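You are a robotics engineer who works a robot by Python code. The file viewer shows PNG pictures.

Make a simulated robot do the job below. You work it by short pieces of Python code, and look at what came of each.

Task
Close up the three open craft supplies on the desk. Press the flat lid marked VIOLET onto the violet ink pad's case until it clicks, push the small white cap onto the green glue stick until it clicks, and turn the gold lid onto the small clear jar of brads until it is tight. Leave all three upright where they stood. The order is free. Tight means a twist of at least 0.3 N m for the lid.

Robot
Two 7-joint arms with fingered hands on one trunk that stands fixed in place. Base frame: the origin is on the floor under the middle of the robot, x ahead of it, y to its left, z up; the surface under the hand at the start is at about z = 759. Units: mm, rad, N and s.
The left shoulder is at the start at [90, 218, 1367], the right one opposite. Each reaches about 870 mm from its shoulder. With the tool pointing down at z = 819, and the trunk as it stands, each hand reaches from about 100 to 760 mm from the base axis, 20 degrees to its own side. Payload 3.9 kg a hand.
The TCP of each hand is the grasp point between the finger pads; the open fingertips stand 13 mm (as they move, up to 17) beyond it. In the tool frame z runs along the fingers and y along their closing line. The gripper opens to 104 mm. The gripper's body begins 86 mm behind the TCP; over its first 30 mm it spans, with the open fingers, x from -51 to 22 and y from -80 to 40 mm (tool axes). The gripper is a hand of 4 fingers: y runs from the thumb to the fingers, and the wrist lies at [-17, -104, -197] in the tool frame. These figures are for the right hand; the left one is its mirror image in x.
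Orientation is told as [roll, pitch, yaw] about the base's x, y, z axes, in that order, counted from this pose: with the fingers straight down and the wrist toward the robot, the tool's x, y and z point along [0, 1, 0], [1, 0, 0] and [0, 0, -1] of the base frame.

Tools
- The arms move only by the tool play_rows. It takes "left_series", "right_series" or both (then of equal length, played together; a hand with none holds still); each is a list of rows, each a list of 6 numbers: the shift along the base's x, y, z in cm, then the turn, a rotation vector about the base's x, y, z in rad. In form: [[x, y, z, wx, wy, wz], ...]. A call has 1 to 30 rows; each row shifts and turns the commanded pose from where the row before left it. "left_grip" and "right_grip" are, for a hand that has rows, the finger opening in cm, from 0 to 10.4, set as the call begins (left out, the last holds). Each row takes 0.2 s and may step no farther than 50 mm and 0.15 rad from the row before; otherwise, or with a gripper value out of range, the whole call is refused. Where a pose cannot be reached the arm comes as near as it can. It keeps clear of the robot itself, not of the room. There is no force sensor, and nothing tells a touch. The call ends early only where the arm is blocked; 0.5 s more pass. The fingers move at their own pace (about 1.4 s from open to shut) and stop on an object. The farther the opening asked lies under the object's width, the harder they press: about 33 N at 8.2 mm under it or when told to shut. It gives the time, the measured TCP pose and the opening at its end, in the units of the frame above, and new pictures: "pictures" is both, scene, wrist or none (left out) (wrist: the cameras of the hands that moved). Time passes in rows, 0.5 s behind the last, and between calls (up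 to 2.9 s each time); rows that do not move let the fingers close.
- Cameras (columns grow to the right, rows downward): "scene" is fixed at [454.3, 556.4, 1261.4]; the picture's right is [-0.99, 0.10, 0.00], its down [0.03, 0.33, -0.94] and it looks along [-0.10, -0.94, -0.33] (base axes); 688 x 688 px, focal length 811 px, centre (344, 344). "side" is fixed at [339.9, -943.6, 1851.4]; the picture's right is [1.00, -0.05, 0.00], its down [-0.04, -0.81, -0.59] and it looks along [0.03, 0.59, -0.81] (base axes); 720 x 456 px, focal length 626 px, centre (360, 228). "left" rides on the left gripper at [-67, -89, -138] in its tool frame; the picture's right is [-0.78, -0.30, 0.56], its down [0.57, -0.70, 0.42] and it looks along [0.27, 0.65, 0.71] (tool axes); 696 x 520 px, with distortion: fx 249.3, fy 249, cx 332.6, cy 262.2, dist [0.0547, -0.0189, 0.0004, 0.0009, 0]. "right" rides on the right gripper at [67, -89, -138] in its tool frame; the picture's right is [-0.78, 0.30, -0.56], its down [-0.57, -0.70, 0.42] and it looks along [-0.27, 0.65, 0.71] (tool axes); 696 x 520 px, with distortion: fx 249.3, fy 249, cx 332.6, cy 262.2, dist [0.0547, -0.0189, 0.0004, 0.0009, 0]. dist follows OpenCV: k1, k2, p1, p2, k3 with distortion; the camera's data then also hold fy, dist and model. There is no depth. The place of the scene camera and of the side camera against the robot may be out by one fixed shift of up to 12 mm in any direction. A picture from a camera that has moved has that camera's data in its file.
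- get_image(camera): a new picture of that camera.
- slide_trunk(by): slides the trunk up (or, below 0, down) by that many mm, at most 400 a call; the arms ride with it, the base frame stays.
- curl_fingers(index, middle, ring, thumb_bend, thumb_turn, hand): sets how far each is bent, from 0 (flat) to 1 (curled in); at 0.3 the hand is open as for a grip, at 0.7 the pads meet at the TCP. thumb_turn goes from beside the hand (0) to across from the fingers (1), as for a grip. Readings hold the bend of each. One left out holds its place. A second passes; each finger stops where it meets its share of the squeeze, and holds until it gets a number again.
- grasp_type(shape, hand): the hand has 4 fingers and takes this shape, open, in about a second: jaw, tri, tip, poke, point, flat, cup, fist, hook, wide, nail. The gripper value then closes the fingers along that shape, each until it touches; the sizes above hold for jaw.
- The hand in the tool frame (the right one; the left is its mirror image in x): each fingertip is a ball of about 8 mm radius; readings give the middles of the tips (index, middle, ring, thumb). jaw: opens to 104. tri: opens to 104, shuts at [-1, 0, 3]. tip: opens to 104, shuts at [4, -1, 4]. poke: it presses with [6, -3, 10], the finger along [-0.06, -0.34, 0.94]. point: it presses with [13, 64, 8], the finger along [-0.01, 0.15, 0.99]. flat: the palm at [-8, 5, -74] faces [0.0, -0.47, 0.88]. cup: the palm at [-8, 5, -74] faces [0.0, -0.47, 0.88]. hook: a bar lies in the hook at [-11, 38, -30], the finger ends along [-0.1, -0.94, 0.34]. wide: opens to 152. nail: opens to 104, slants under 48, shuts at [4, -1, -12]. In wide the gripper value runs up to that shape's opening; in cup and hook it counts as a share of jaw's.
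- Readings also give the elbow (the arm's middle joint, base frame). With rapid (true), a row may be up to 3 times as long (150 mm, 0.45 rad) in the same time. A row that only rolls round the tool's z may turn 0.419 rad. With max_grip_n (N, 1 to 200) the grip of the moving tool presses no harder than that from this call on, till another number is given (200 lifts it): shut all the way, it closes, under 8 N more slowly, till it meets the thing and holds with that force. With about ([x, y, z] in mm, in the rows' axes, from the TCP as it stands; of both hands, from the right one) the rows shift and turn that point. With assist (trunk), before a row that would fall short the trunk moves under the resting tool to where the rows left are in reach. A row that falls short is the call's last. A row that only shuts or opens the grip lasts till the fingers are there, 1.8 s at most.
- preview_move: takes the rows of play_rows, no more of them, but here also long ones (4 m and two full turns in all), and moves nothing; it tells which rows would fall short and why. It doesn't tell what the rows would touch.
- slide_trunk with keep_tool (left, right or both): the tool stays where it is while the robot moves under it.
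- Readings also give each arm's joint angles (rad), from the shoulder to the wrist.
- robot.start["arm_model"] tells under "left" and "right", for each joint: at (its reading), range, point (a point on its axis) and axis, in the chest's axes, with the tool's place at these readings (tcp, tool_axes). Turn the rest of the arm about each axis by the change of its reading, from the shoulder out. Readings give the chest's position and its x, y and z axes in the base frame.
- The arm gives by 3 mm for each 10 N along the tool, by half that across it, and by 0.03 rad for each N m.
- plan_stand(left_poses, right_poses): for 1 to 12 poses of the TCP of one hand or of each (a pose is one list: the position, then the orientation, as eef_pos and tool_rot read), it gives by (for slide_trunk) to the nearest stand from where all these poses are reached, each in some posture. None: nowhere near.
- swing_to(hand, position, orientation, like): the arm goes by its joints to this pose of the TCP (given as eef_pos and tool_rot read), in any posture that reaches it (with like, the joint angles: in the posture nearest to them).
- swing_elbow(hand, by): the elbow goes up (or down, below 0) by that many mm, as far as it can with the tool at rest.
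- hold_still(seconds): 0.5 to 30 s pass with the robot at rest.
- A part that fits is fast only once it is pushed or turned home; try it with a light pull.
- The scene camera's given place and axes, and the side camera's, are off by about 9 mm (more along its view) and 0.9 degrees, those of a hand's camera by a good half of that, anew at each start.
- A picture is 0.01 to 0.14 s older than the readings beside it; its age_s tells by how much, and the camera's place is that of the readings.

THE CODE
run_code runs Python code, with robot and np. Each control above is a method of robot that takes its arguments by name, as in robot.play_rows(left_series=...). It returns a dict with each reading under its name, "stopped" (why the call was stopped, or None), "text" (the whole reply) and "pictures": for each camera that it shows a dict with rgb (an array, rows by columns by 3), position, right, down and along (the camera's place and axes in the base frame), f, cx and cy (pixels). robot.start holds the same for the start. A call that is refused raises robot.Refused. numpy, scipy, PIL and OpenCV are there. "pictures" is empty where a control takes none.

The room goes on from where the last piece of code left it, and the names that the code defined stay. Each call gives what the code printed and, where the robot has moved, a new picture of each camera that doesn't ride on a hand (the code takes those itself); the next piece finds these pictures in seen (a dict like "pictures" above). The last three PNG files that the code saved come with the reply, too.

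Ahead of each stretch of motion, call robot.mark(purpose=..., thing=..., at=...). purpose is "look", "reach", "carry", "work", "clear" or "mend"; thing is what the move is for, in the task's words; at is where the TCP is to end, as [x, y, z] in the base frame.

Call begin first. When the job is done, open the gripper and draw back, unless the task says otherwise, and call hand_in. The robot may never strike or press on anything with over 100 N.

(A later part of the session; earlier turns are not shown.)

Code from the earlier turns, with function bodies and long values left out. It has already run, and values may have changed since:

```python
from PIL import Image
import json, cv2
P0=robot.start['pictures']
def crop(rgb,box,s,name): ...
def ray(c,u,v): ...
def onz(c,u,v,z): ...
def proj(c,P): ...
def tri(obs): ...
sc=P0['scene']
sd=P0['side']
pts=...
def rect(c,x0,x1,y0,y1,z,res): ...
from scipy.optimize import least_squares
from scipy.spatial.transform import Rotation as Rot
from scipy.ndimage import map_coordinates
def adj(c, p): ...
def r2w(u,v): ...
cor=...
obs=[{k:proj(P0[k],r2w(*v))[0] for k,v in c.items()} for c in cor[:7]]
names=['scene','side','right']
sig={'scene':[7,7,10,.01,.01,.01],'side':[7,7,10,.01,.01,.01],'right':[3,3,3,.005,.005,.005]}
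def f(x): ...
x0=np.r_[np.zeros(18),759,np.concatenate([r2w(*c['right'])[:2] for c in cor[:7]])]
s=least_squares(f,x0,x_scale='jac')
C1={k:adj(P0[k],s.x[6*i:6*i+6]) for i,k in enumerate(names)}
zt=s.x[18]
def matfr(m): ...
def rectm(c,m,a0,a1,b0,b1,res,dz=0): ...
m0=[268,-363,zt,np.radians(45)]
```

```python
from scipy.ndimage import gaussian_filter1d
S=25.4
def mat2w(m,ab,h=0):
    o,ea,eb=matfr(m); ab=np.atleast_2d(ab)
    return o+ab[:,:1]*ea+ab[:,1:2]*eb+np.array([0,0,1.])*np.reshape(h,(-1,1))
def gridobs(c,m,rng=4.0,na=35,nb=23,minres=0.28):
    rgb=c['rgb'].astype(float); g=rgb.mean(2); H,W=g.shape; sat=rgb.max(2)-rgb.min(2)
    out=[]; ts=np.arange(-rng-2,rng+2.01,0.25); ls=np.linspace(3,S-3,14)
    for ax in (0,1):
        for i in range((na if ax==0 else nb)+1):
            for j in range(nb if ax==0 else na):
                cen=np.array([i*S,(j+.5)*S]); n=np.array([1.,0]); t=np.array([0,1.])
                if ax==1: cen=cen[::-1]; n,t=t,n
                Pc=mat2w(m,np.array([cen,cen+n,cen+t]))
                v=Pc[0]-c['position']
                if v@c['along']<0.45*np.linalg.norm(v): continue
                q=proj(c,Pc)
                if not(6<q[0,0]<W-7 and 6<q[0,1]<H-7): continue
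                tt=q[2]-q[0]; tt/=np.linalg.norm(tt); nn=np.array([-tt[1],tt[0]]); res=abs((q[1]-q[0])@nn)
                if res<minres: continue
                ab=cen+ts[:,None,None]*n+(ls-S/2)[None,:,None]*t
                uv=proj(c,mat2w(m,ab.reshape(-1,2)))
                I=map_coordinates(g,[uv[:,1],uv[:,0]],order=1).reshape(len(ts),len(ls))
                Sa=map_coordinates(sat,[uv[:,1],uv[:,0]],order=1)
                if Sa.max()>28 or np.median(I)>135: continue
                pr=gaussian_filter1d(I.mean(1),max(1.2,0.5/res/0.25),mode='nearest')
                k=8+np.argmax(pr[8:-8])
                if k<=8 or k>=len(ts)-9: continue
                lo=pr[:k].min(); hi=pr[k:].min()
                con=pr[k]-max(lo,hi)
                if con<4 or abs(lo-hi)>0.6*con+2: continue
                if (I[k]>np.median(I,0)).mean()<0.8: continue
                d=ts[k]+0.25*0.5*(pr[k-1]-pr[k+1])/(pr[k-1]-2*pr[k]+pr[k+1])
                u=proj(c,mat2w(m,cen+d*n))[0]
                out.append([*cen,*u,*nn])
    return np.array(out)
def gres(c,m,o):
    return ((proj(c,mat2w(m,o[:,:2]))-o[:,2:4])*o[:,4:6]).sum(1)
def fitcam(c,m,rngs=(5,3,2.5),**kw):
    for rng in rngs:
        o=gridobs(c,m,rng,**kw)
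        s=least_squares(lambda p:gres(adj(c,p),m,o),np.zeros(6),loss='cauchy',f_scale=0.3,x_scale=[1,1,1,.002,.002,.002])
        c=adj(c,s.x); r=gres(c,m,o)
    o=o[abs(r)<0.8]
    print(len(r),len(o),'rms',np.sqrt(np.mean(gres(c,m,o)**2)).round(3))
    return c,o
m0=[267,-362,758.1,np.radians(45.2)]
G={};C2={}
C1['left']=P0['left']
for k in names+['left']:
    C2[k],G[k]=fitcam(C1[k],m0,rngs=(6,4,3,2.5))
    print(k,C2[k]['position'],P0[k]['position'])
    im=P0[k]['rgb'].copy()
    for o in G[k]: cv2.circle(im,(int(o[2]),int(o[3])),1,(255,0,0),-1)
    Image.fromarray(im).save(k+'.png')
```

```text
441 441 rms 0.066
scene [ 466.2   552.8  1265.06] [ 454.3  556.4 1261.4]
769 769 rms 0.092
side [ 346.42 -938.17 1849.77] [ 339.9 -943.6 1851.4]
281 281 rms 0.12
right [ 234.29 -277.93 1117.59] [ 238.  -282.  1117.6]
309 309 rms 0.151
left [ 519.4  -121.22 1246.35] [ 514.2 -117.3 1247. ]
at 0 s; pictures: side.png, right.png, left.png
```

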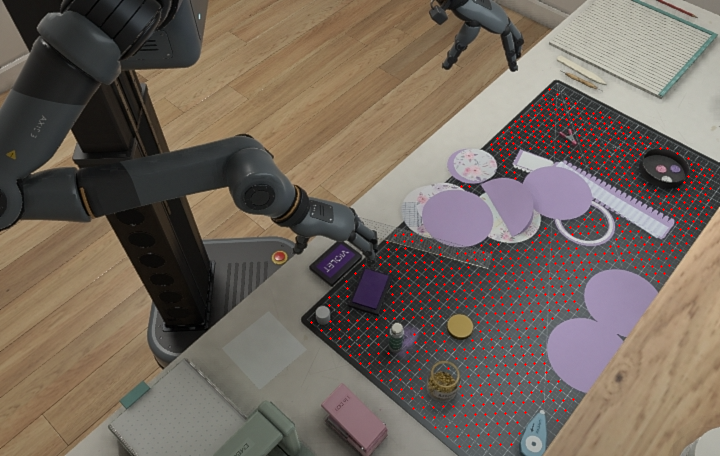

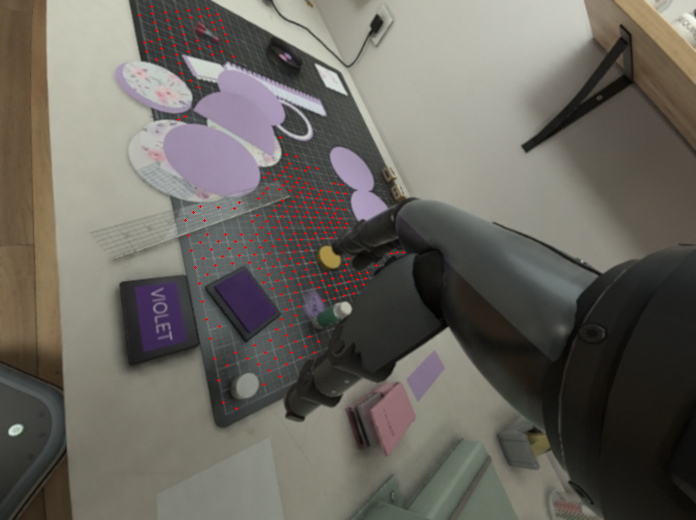

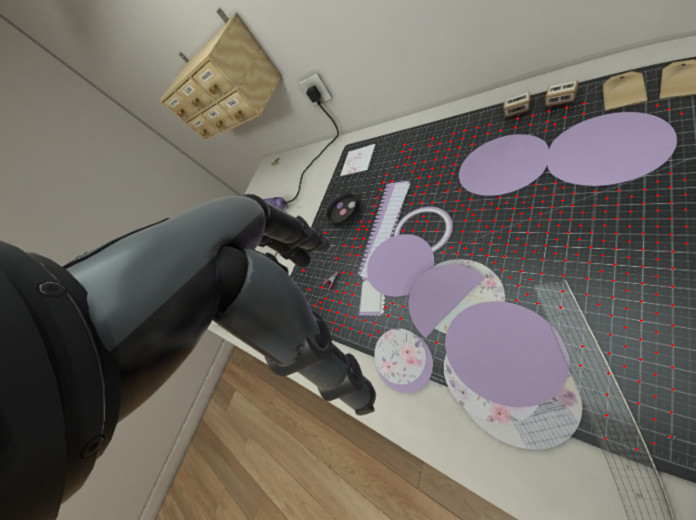

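```python
def zoom(c,P,half,size=600,curves=(),gain=1.0,gamma=1.0):
    u,v=proj(c,P)[0]; s=size/(2*half)
    M=np.array([[s,0,size/2-s*u],[0,s,size/2-s*v]])
    im=cv2.warpAffine(c['rgb'],M,(size,size),flags=cv2.INTER_CUBIC)
    im=(255*np.clip(im/255.*gain,0,1)**gamma).astype(np.uint8)
    for cu in curves:
        q=proj(c,cu); q=(q-[u,v])*s+size/2
        if len(q)==1: cv2.circle(im,tuple(np.round(q[0]).astype(int)),2,(255,0,0),-1)
        else: cv2.polylines(im,[np.round(q*16).astype(np.int32)],False,(255,0,0),1,cv2.LINE_AA,4)
    return im
def zoomw(c,P,halfmm,**kw):
    d=np.linalg.norm(np.array(P)-c['position']); dep=(np.array(P)-c['position'])@c['along']
    return zoom(c,P,halfmm*c['f']/dep,**kw)
def save(ims,name,cols=3):
    ims=list(ims)
    while len(ims)%cols: ims.append(np.zeros_like(ims[0]))
    Image.fromarray(np.vstack([np.hstack(ims[i:i+cols]) for i in range(0,len(ims),cols)])).save(name)
def circ(x,y,z,r,n=48,a0=0,a1=2*np.pi):
    t=np.linspace(a0,a1,n+1); return np.stack([x+r*np.cos(t),y+r*np.sin(t),np.full(n+1,z)],1)
def box(x,y,z,th,L,W):
    a=np.array([np.cos(th),np.sin(th),0]);b=np.array([-np.sin(th),np.cos(th),0])
    return np.array([np.array([x,y,z])+a*L/2*i+b*W/2*j for i,j in[(1,1),(-1,1),(-1,-1),(1,-1),(1,1)]])
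sc=C2['scene'];sd=C2['side'];rc=C2['right']
for k,(a,b) in pts.items():
    print(k,tri([(sc,150+a[0]/4-.5,370+a[1]/4-.5),(sd,280+b[0]/5-.5,220+b[1]/5-.5)]))
save([zoomw(c,P,h,gamma=0.7) for P,h in [([392,-305,768],65),([325,-240,768],70)] for c in (sc,sd,rc)],'a.png')
save([zoomw(c,P,h,gamma=0.8) for P,h in [([432,-425,800],55),([297,-362,772],30)] for c in (sc,sd,rc)],'b.png')
save([zoomw(c,P,h,gamma=0.8) for P,h in [([512,-512,790],50),([560,-395,765],40)] for c in (sc,sd,rc)],'c.png')
```

```text
gold top (array([ 559.7 , -396.57,  769.95]), [0.0, 0.0])
glue top (array([ 433.75, -428.59,  837.42]), [0.1, 0.1])
cap top (array([ 298.47, -361.01,  784.94]), [0.1, 0.1])
jar ring (array([ 510.75, -512.66,  818.2 ]), [0.0, 0.0])
pad c1 (array([ 402.03, -353.83,  772.3 ]), [0.2, 0.2])
pad c2 (array([ 355.19, -335.85,  773.03]), [0.4, 0.4])
pad c3 (array([ 385.67, -260.98,  773.38]), [0.2, 0.2])
pad c4 (array([ 432.38, -279.11,  771.87]), [0.9, 0.9])
at 0 s; pictures: a.png, b.png, c.png
```

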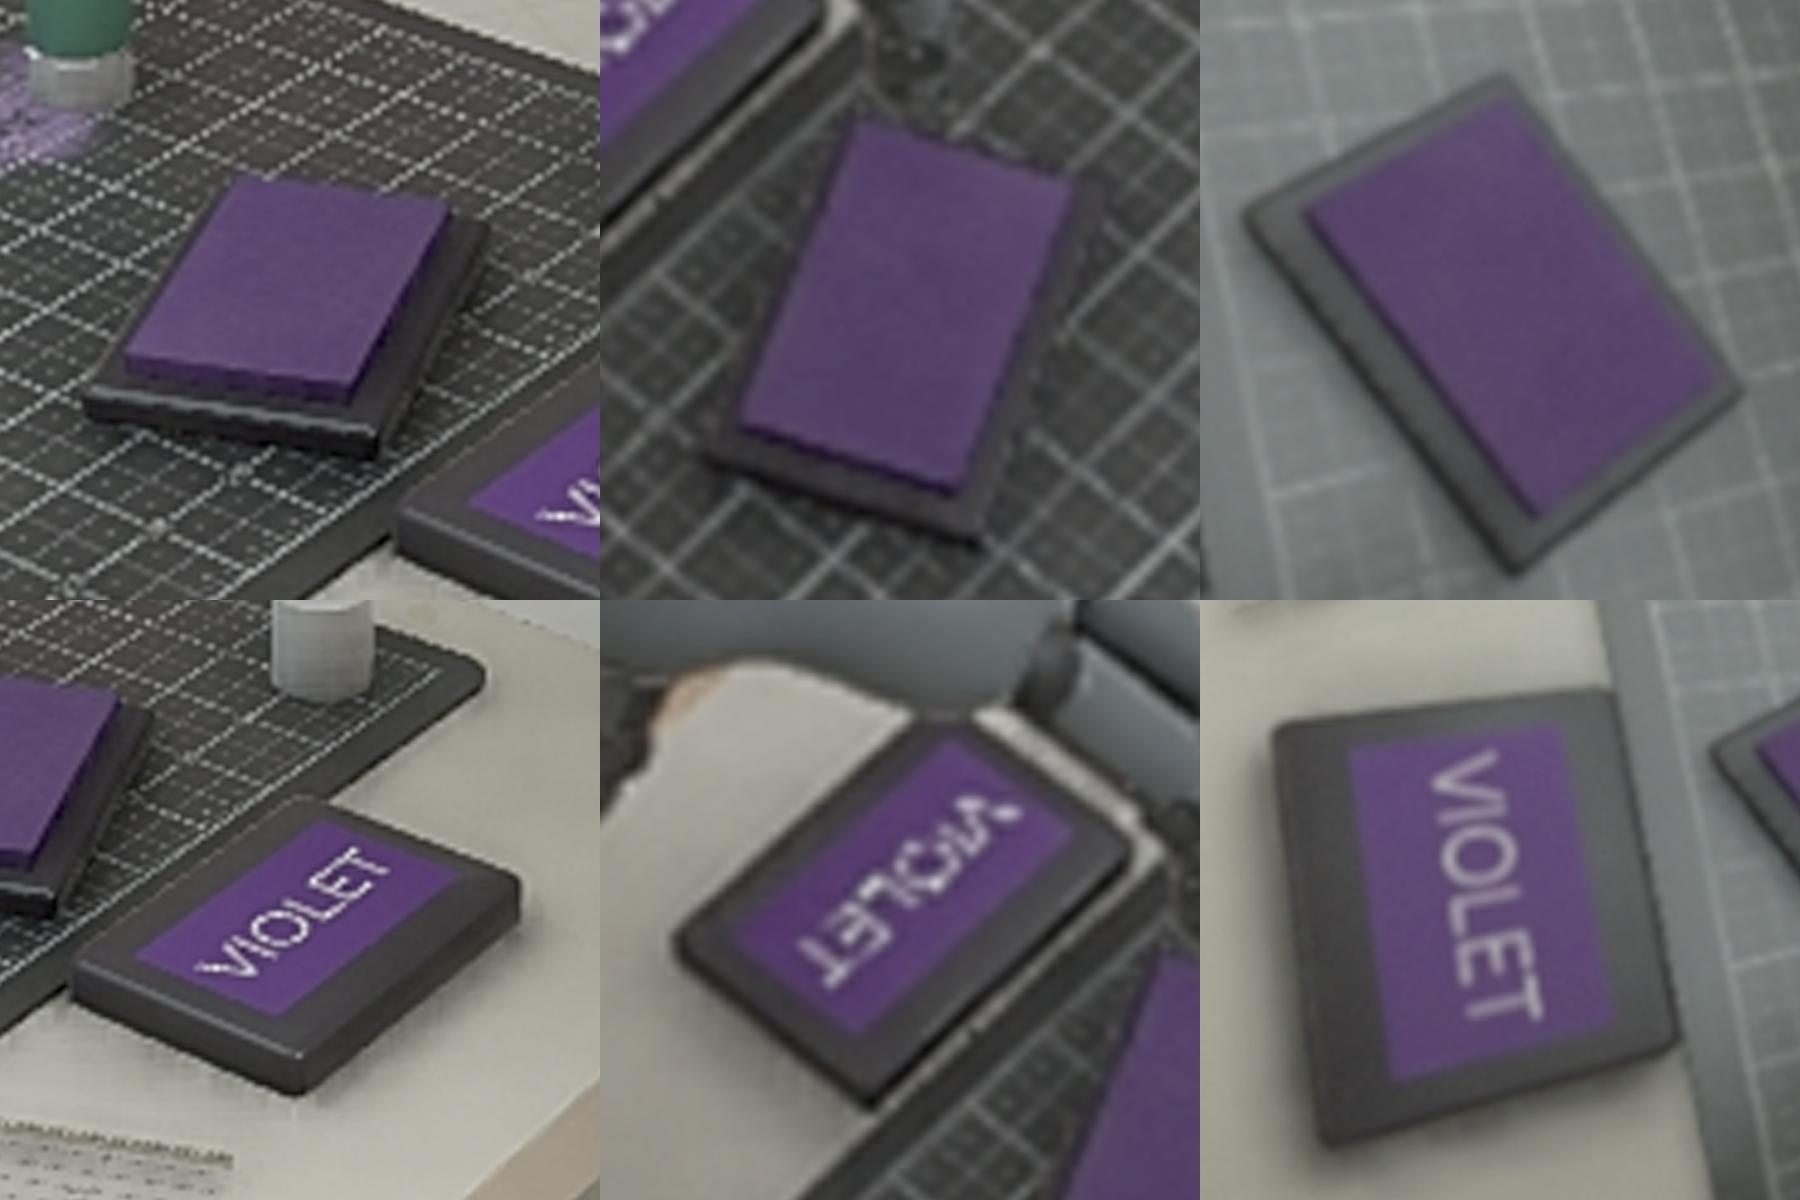

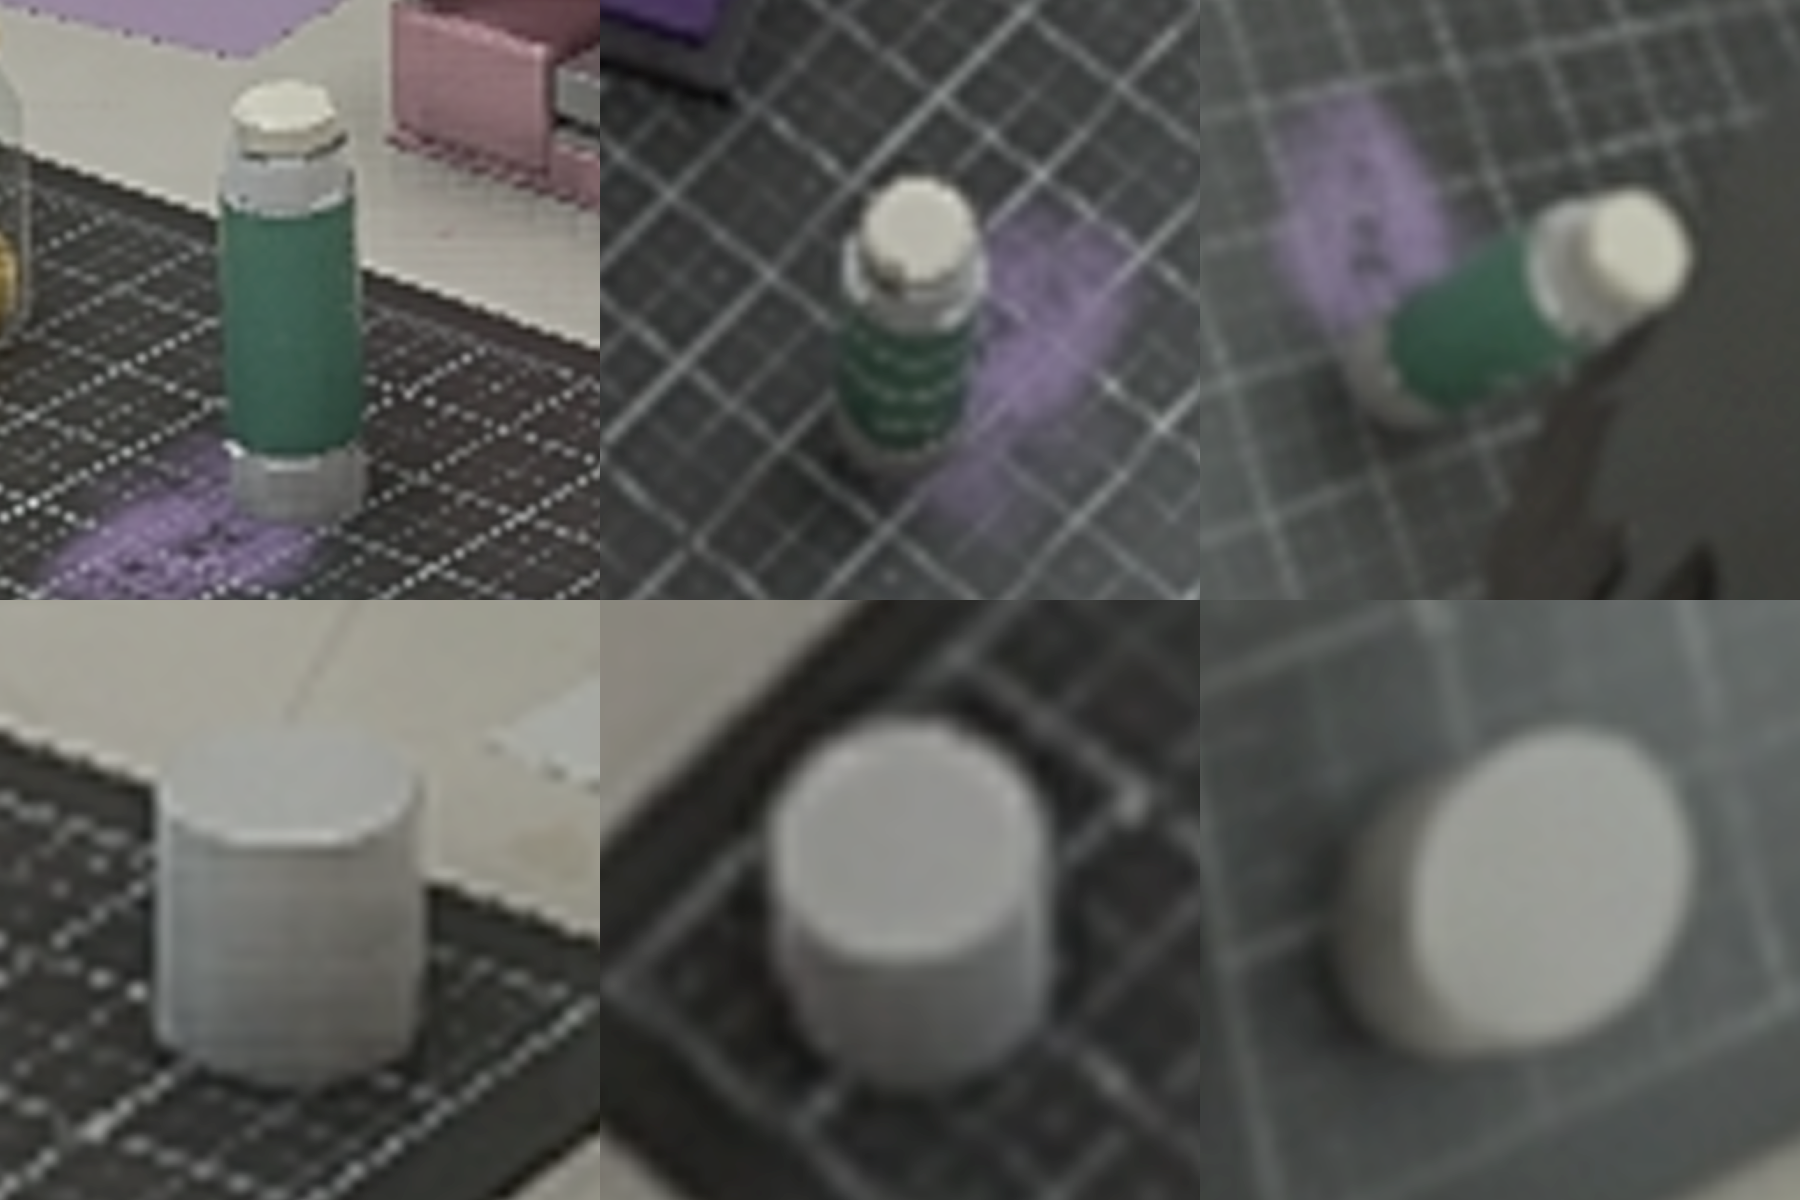

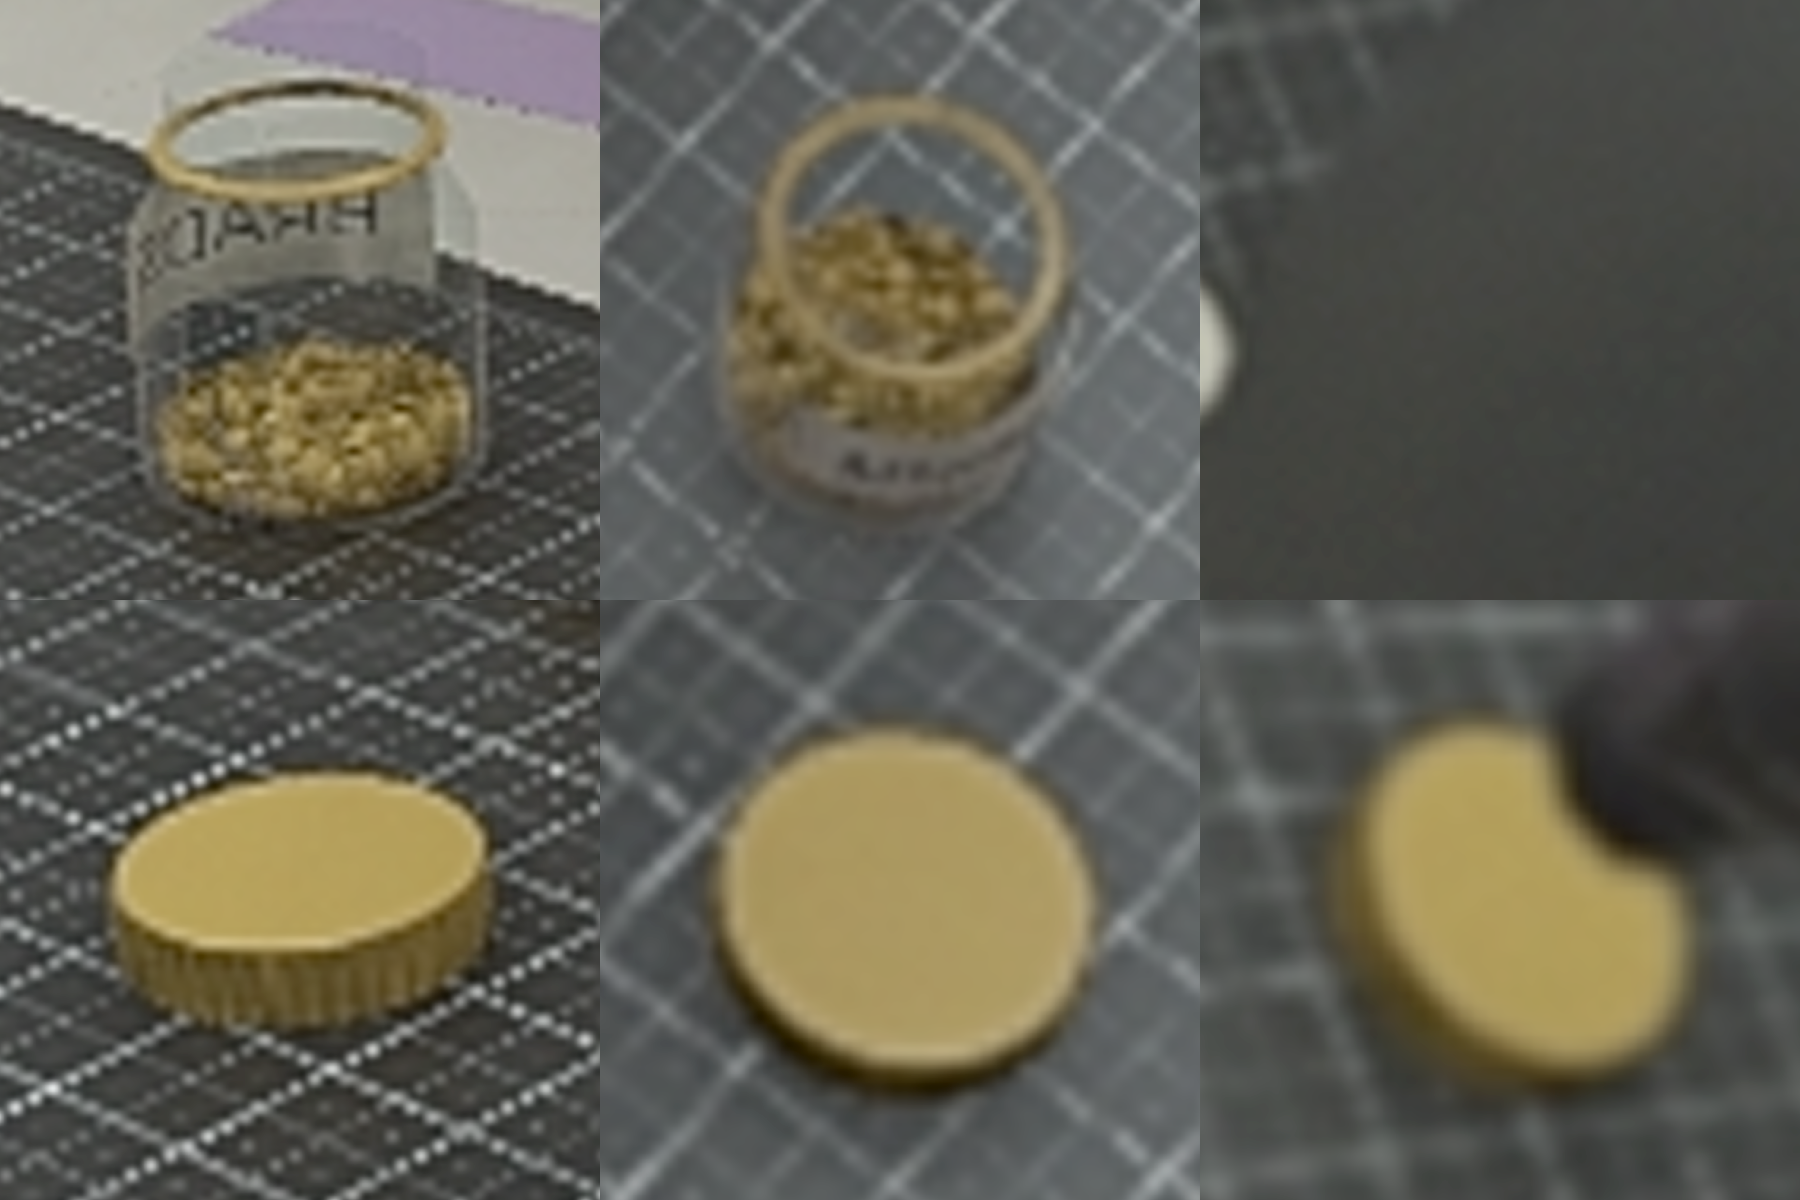

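```python
def feat(c,kind):
    r,g,b=[c['rgb'][...,i].astype(float) for i in range(3)]
    if kind=='purple': return (r+b)/2-g
    if kind=='gold': return (r+g)/2-b
    if kind=='green': return g-(r+b)/2 if False else g-r
    if kind=='lum': return (r+g+b)/3
    if kind=='dark': return -(r+g+b)/3
def edgefit(model,p0,cams,kind,rngs=(3,2,1.5),free=None,mask=None,minc=3,prior=None,verbose=True):
    # model(p)->(points, outward normals); the feature falls outward
    p=np.array(p0,float); free=list(range(len(p))) if free is None else free
    for rng in rngs:
        O=[]
        P,N,T=model(p)
        for ci,c in enumerate(cams):
            F=feat(c,kind[ci] if isinstance(kind,list) else kind)
            q=proj(c,P); t=proj(c,P+T*.5)-q; t/=np.linalg.norm(t,axis=1)[:,None]
            n=np.stack([-t[:,1],t[:,0]],1); n*=np.sign(((proj(c,P+N*.5)-q)*n).sum(1))[:,None]
            ts=np.arange(-rng-1,rng+1.01,.2)
            uv=q[:,None]+ts[None,:,None]*n[:,None]
            I=map_coordinates(F,[uv[...,1],uv[...,0]],order=3,mode='nearest')
            D=-gaussian_filter1d(I,2.5,axis=1,order=1,mode='nearest')*5
            k=5+np.argmax(D[:,5:-5],1); ii=np.arange(len(k))
            a,b,cc=D[ii,k-1],D[ii,k],D[ii,k+1]
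            ok=(b>minc)&(b>=a)&(b>=cc)
            d=ts[k]+.2*.5*(a-cc)/np.minimum(a-2*b+cc,-1e-6)
            if mask is not None: ok&=mask(ci,c,P,N,q)
            O.append((c,ok,(q+d[:,None]*n)[ok],n[ok]))
        def f(x):
            pp=p.copy(); pp[free]=x; P=model(pp)[0]
            r=[((proj(c,P[ok])-u)*n).sum(1) for c,ok,u,n in O if ok.any()]
            if prior is not None: r.append(prior(pp))
            return np.concatenate(r)
        s=least_squares(f,p[free],loss='cauchy',f_scale=.3,x_scale='jac'); p[free]=s.x
    if verbose: print('fit',np.round(p,3).tolist(),'n',[int(o[1].sum()) for o in O],'med',np.median(abs(s.fun)).round(2))
    return p
def mrect(p,n=16):
    x,y,z,th,L,W=p[:6]; R=Rot.from_rotvec([p[6],p[7],0]).as_matrix() if len(p)>6 else np.eye(3)
    a=R@np.array([np.cos(th),np.sin(th),0]);b=R@np.array([-np.sin(th),np.cos(th),0]);o=np.array([x,y,z])
    t=np.linspace(-.42,.42,n)[:,None];P=[];N=[];T=[]
    for s in(1,-1):
        P+=[o+s*a*L/2+t*W*b,o+s*b*W/2+t*L*a];N+=[np.tile(s*a,(n,1)),np.tile(s*b,(n,1))];T+=[np.tile(b,(n,1)),np.tile(a,(n,1))]
    return np.vstack(P),np.vstack(N),np.vstack(T)
def mcirc(p,n=60):
    x,y,z,r=p[:4]; R=Rot.from_rotvec([p[4],p[5],0]).as_matrix() if len(p)>4 else np.eye(3)
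    t=np.arange(n)*2*np.pi/n; N=np.stack([np.cos(t),np.sin(t),0*t],1)@R.T; T=np.stack([-np.sin(t),np.cos(t),0*t],1)@R.T
    return np.array([x,y,z])+r*N,N,T
def unz(c,P,hm,px,py,size=600):
    u,v=proj(c,P)[0]; half=hm*c['f']/((np.array(P)-c['position'])@c['along']); s=size/(2*half)
    return c,u+(px-size/2)/s,v+(py-size/2)/s
Pz=[325,-240,768]
lab=[tri([unz(sc,Pz,70,*a),unz(rc,Pz,70,*b)]) for a,b in [((135,360),(362,120)),((280,415),(150,145)),((463,272),(195,485)),((320,222),(412,432))]]
print(lab); lab=np.array([l[0] for l in lab])
cams=[sc,sd,rc]
LAB=edgefit(mrect,[*lab.mean(0),np.radians(45),72,42],cams,'purple')
PAD=edgefit(mrect,[393.8,-307.4,772.6,np.radians(68),80,50],cams,'lum',rngs=(1.5,1.5),mask=lambda ci,c,P,N,q:((c['position']-P)*N).sum(1)>0,minc=2)
far=lambda ci,c,P,N,q:((c['position']-P)*N).sum(1)<0
PAD=edgefit(mrect,[393.8,-307.4,772.6,np.radians(68),80,50],cams,'purple',rngs=(2,1.5),mask=far)
GOLD=edgefit(mcirc,[559.7,-396.6,770,25],cams,'lum',rngs=(2,1.5))
CAP=edgefit(mcirc,[298.5,-361,785,13],cams,'lum',rngs=(1.5,1.2))
GLU=edgefit(mcirc,[433.7,-428.6,837.4,9.5],cams,'lum',rngs=(1.5,1.2))
RING=edgefit(mcirc,[510.7,-512.7,818.2,25],cams[:2],'gold',rngs=(1.5,1.2))
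```

```text
[(array([ 366.91, -222.49,  766.73]), [0.8, 0.8]), (array([ 338.12, -194.32,  768.01]), [0.8, 0.8]), (array([ 284.64, -248.75,  767.04]), [0.2, 0.2]), (array([ 312.87, -277.29,  765.64]), [0.8, 0.8])]
fit [325.932, -235.288, 767.315, 0.791, 75.422, 40.264] n [64, 64, 64] med 0.09
fit [393.148, -309.745, 768.755, 1.179, 71.348, 46.796] n [32, 32, 16] med 0.08
fit [393.292, -307.787, 772.983, 1.181, 79.562, 49.934] n [32, 32, 48] med 0.11
fit [559.908, -397.049, 769.647, 24.51] n [60, 60, 54] med 0.1
fit [298.028, -362.581, 784.862, 13.197] n [37, 58, 59] med 0.15
fit [433.53, -429.107, 837.035, 9.743] n [60, 60, 60] med 0.16
fit [510.705, -513.602, 818.362, 25.695] n [59, 48] med 0.25
at 0 s; pictures: none, as the robot has not moved
```

```python
zt=758.1
def lidc(L,z0=None): 
    return [box(L[0],L[1],L[2],L[3],L[4],L[5]),box(L[0],L[1],L[2]-.8,L[3],94.5,64.5),box(L[0],L[1],L[2]-11,L[3],94.5,64.5)]
def padc(Pd):
    return [box(*Pd),box(Pd[0],Pd[1],zt+7,Pd[3],94,64),box(Pd[0],Pd[1],zt,Pd[3],94,64)]
save([zoomw(c,P,h,gamma=0.6,curves=cu) for P,h,cu in [([392,-305,768],65,padc(PAD)),([325,-240,768],70,lidc(LAB))] for c in (sc,sd,rc)],'a.png')
gl=[circ(*GLU),circ(GLU[0],GLU[1],zt+74,11),circ(GLU[0],GLU[1],zt+64,12.7),circ(GLU[0],GLU[1],zt,12.7)]
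cp=[circ(*CAP),circ(CAP[0],CAP[1],zt,CAP[3])]
save([zoomw(c,P,h,gamma=0.8,curves=cu) for P,h,cu in [([432,-425,800],55,gl),([297,-362,772],30,cp)] for c in (sc,sd,rc)],'b.png')
jr=[circ(*RING),circ(RING[0],RING[1],zt+72,22),circ(RING[0],RING[1],zt+50,29),circ(RING[0],RING[1],zt,29)]
gd=[circ(*GOLD),circ(GOLD[0],GOLD[1],zt,25.3)]
save([zoomw(c,P,h,gamma=0.8,curves=cu,size=800) for P,h,cu in [([512,-512,795],55,jr),([560,-395,765],40,gd)] for c in (sc,sd)],'c.png',2)
```

```text
at 0 s; pictures: a.png, b.png, c.png
```

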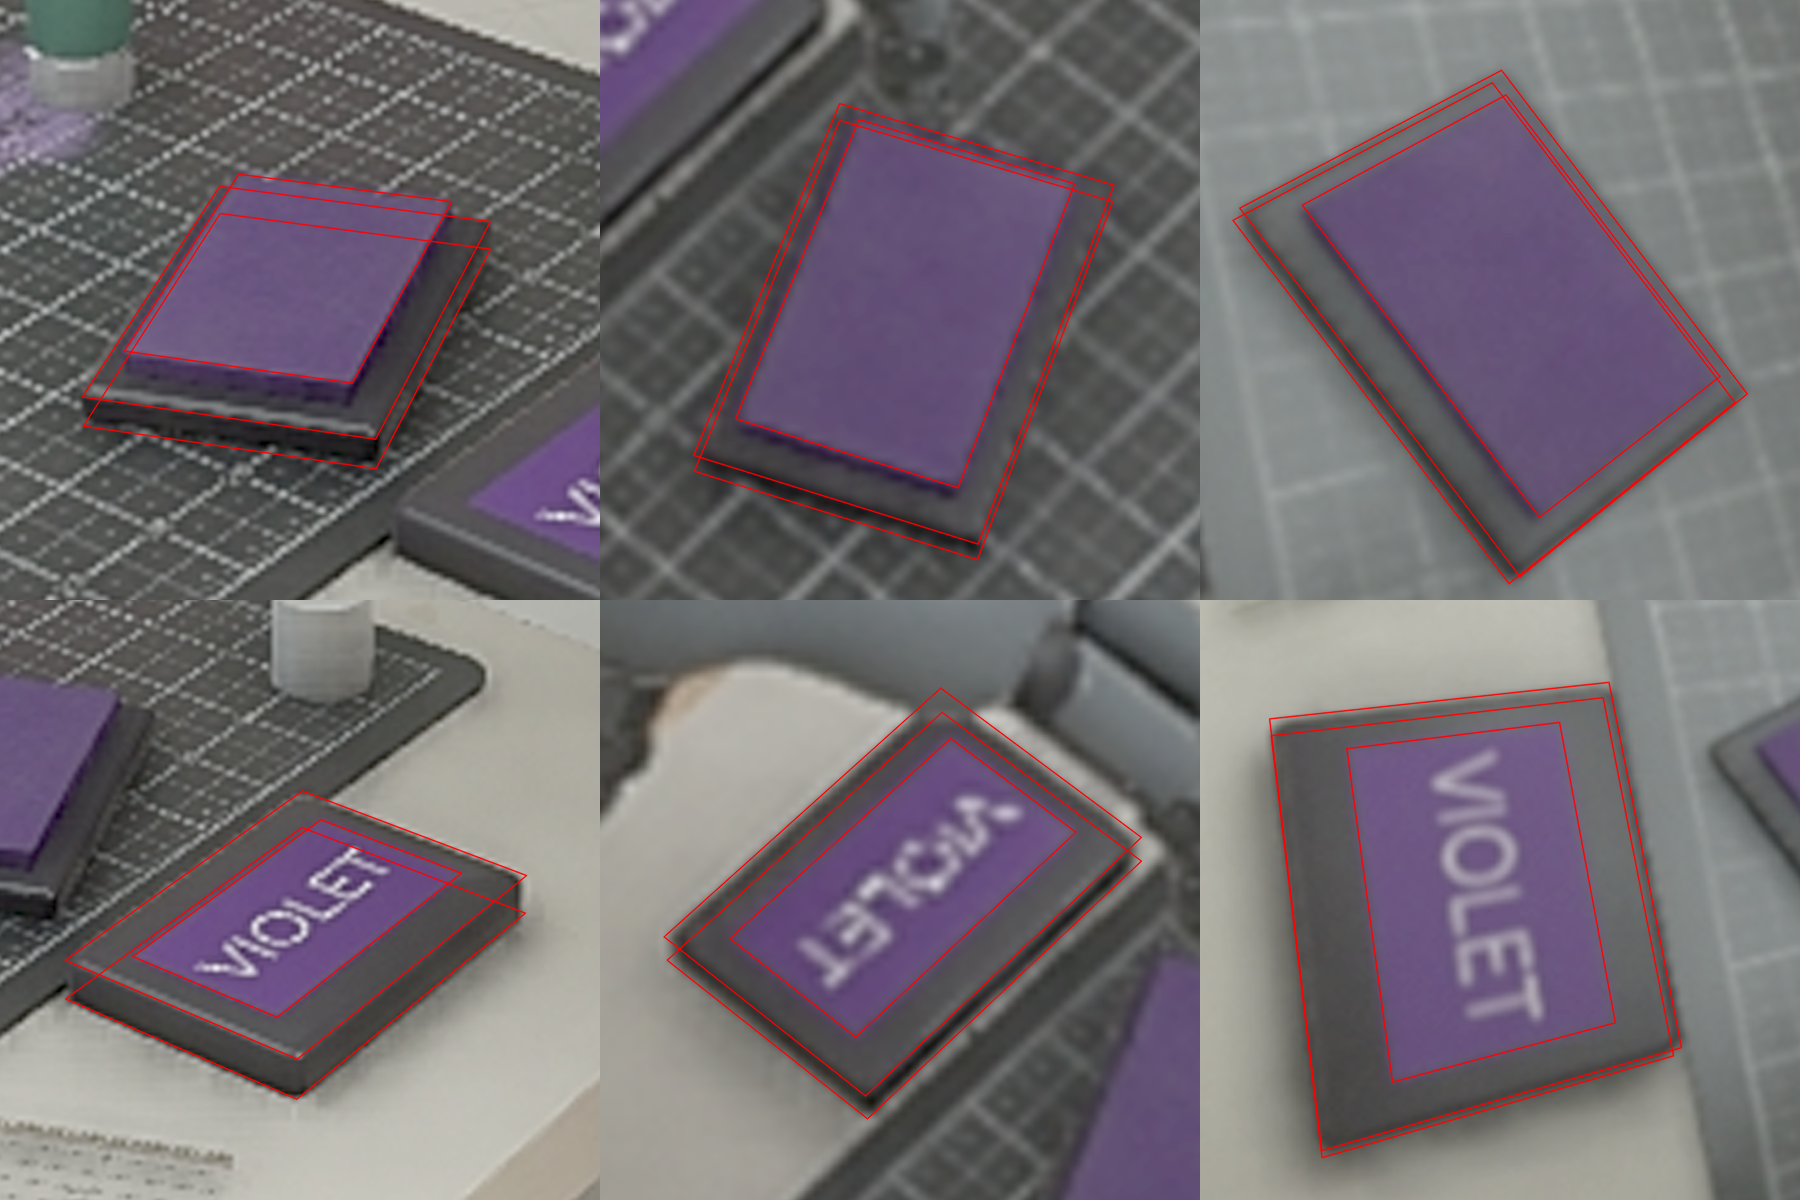

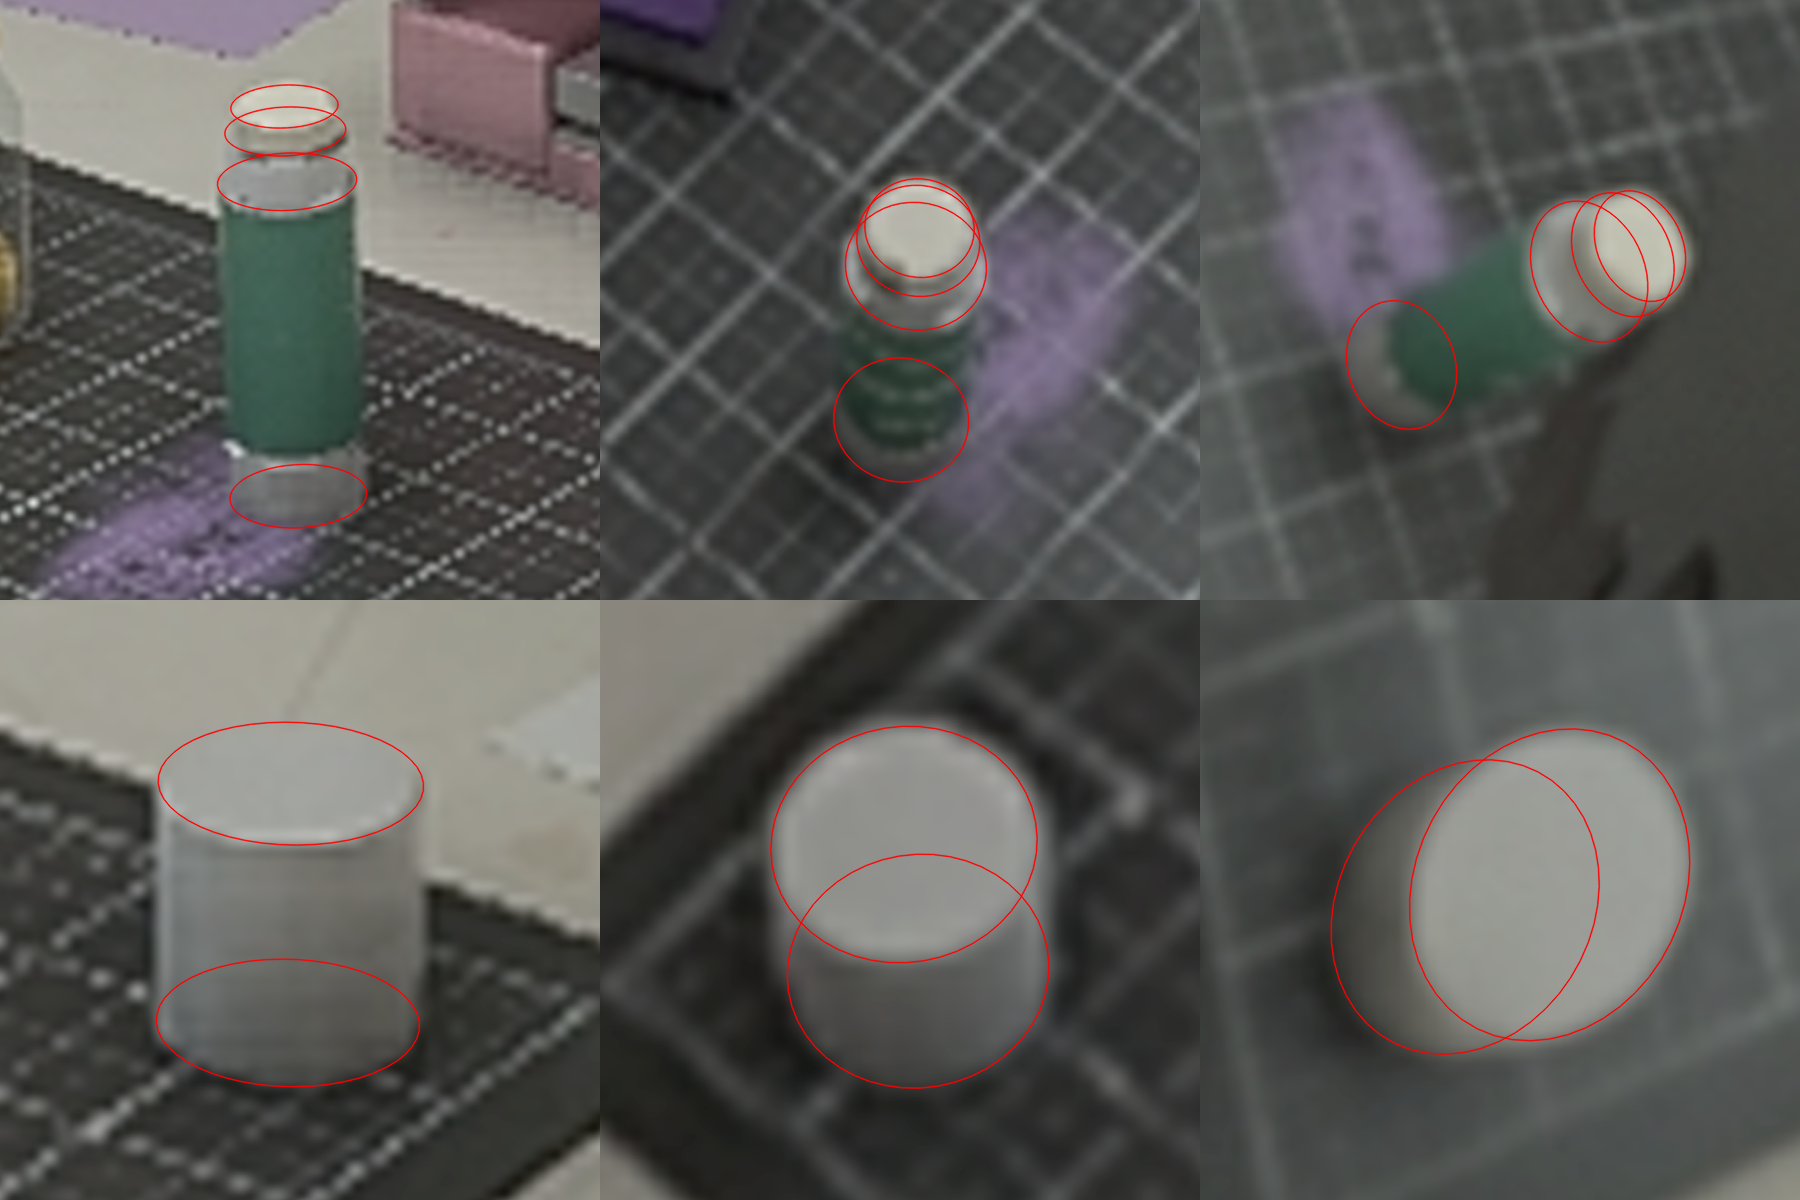

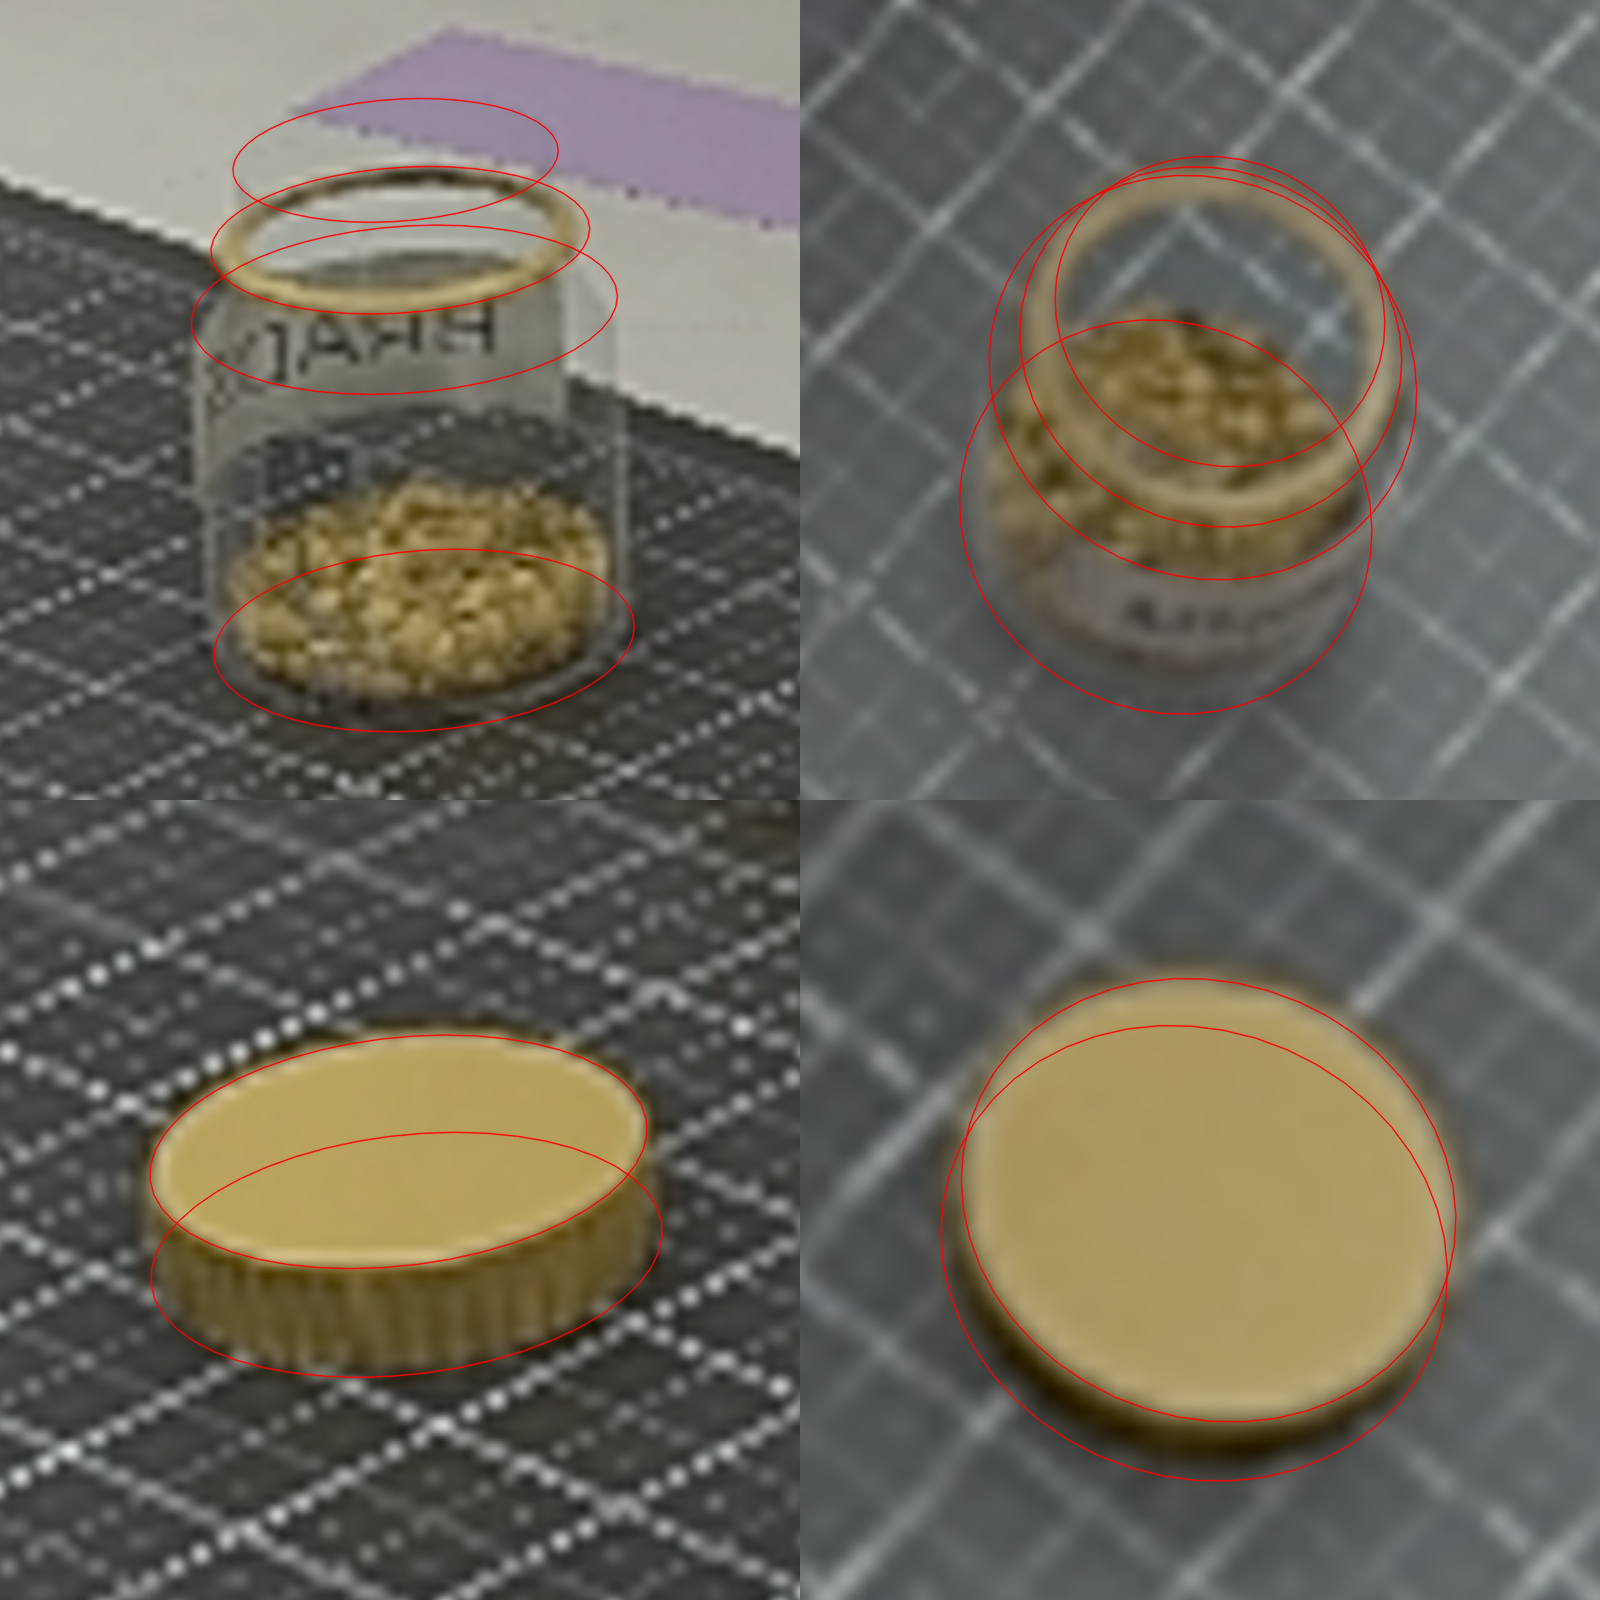

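```python
R0=np.array([[0,1,0],[1,0,0],[0,0,-1.]]).T
def Rt(rpy): return Rot.from_euler('xyz',rpy).as_matrix()@R0
def tips(r,h): return np.array(r[h+'_eef_pos'])+np.array(r[h+'_fingertips'])@Rt(r[h+'_tool_rot']).T
def ball(c,P,r=8):
    d=np.array(P)-c['position']; d/=np.linalg.norm(d); a=np.cross(d,[.3,.2,1]);a/=np.linalg.norm(a);b=np.cross(d,a)
    t=np.linspace(0,2*np.pi,33)[:,None]; return P+r*(a*np.cos(t)+b*np.sin(t))
st=robot.start
ims=[]
for h in('right','left'):
    T=tips(st,h)
    for c in (sc,sd,P0[h]):
        ims.append(zoomw(c,np.array(st[h+'_eef_pos'])+[0,0,20],90,gamma=.6,curves=[ball(c,t) for t in T]))
save(ims,'a.png')
T=tips(st,'right')
save([zoomw(c,t+[0,0,8],35,gamma=.55,curves=[ball(c,t) for t in T]) for t in (T[3],T[1]) for c in (sc,sd,P0['right'])],'b.png')
for k in C2:
    A=np.stack([C2[k][a] for a in('right','down','along')],1);B=np.stack([P0[k][a] for a in('right','down','along')],1)
    print(k,C2[k]['position']-P0[k]['position'],np.degrees(Rot.from_matrix(A@B.T).as_rotvec()))
```

```text
scene [11.9  -3.6   3.66] [-0.41 -0.56 -0.57]
side [ 6.52  5.43 -1.63] [-0.07  0.24 -0.15]
right [-3.71  4.07 -0.01] [-0.01 -0.16  0.05]
left [ 5.2  -3.92 -0.65] [-0.19  0.48  0.44]
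at 0 s; pictures: a.png, b.png
```

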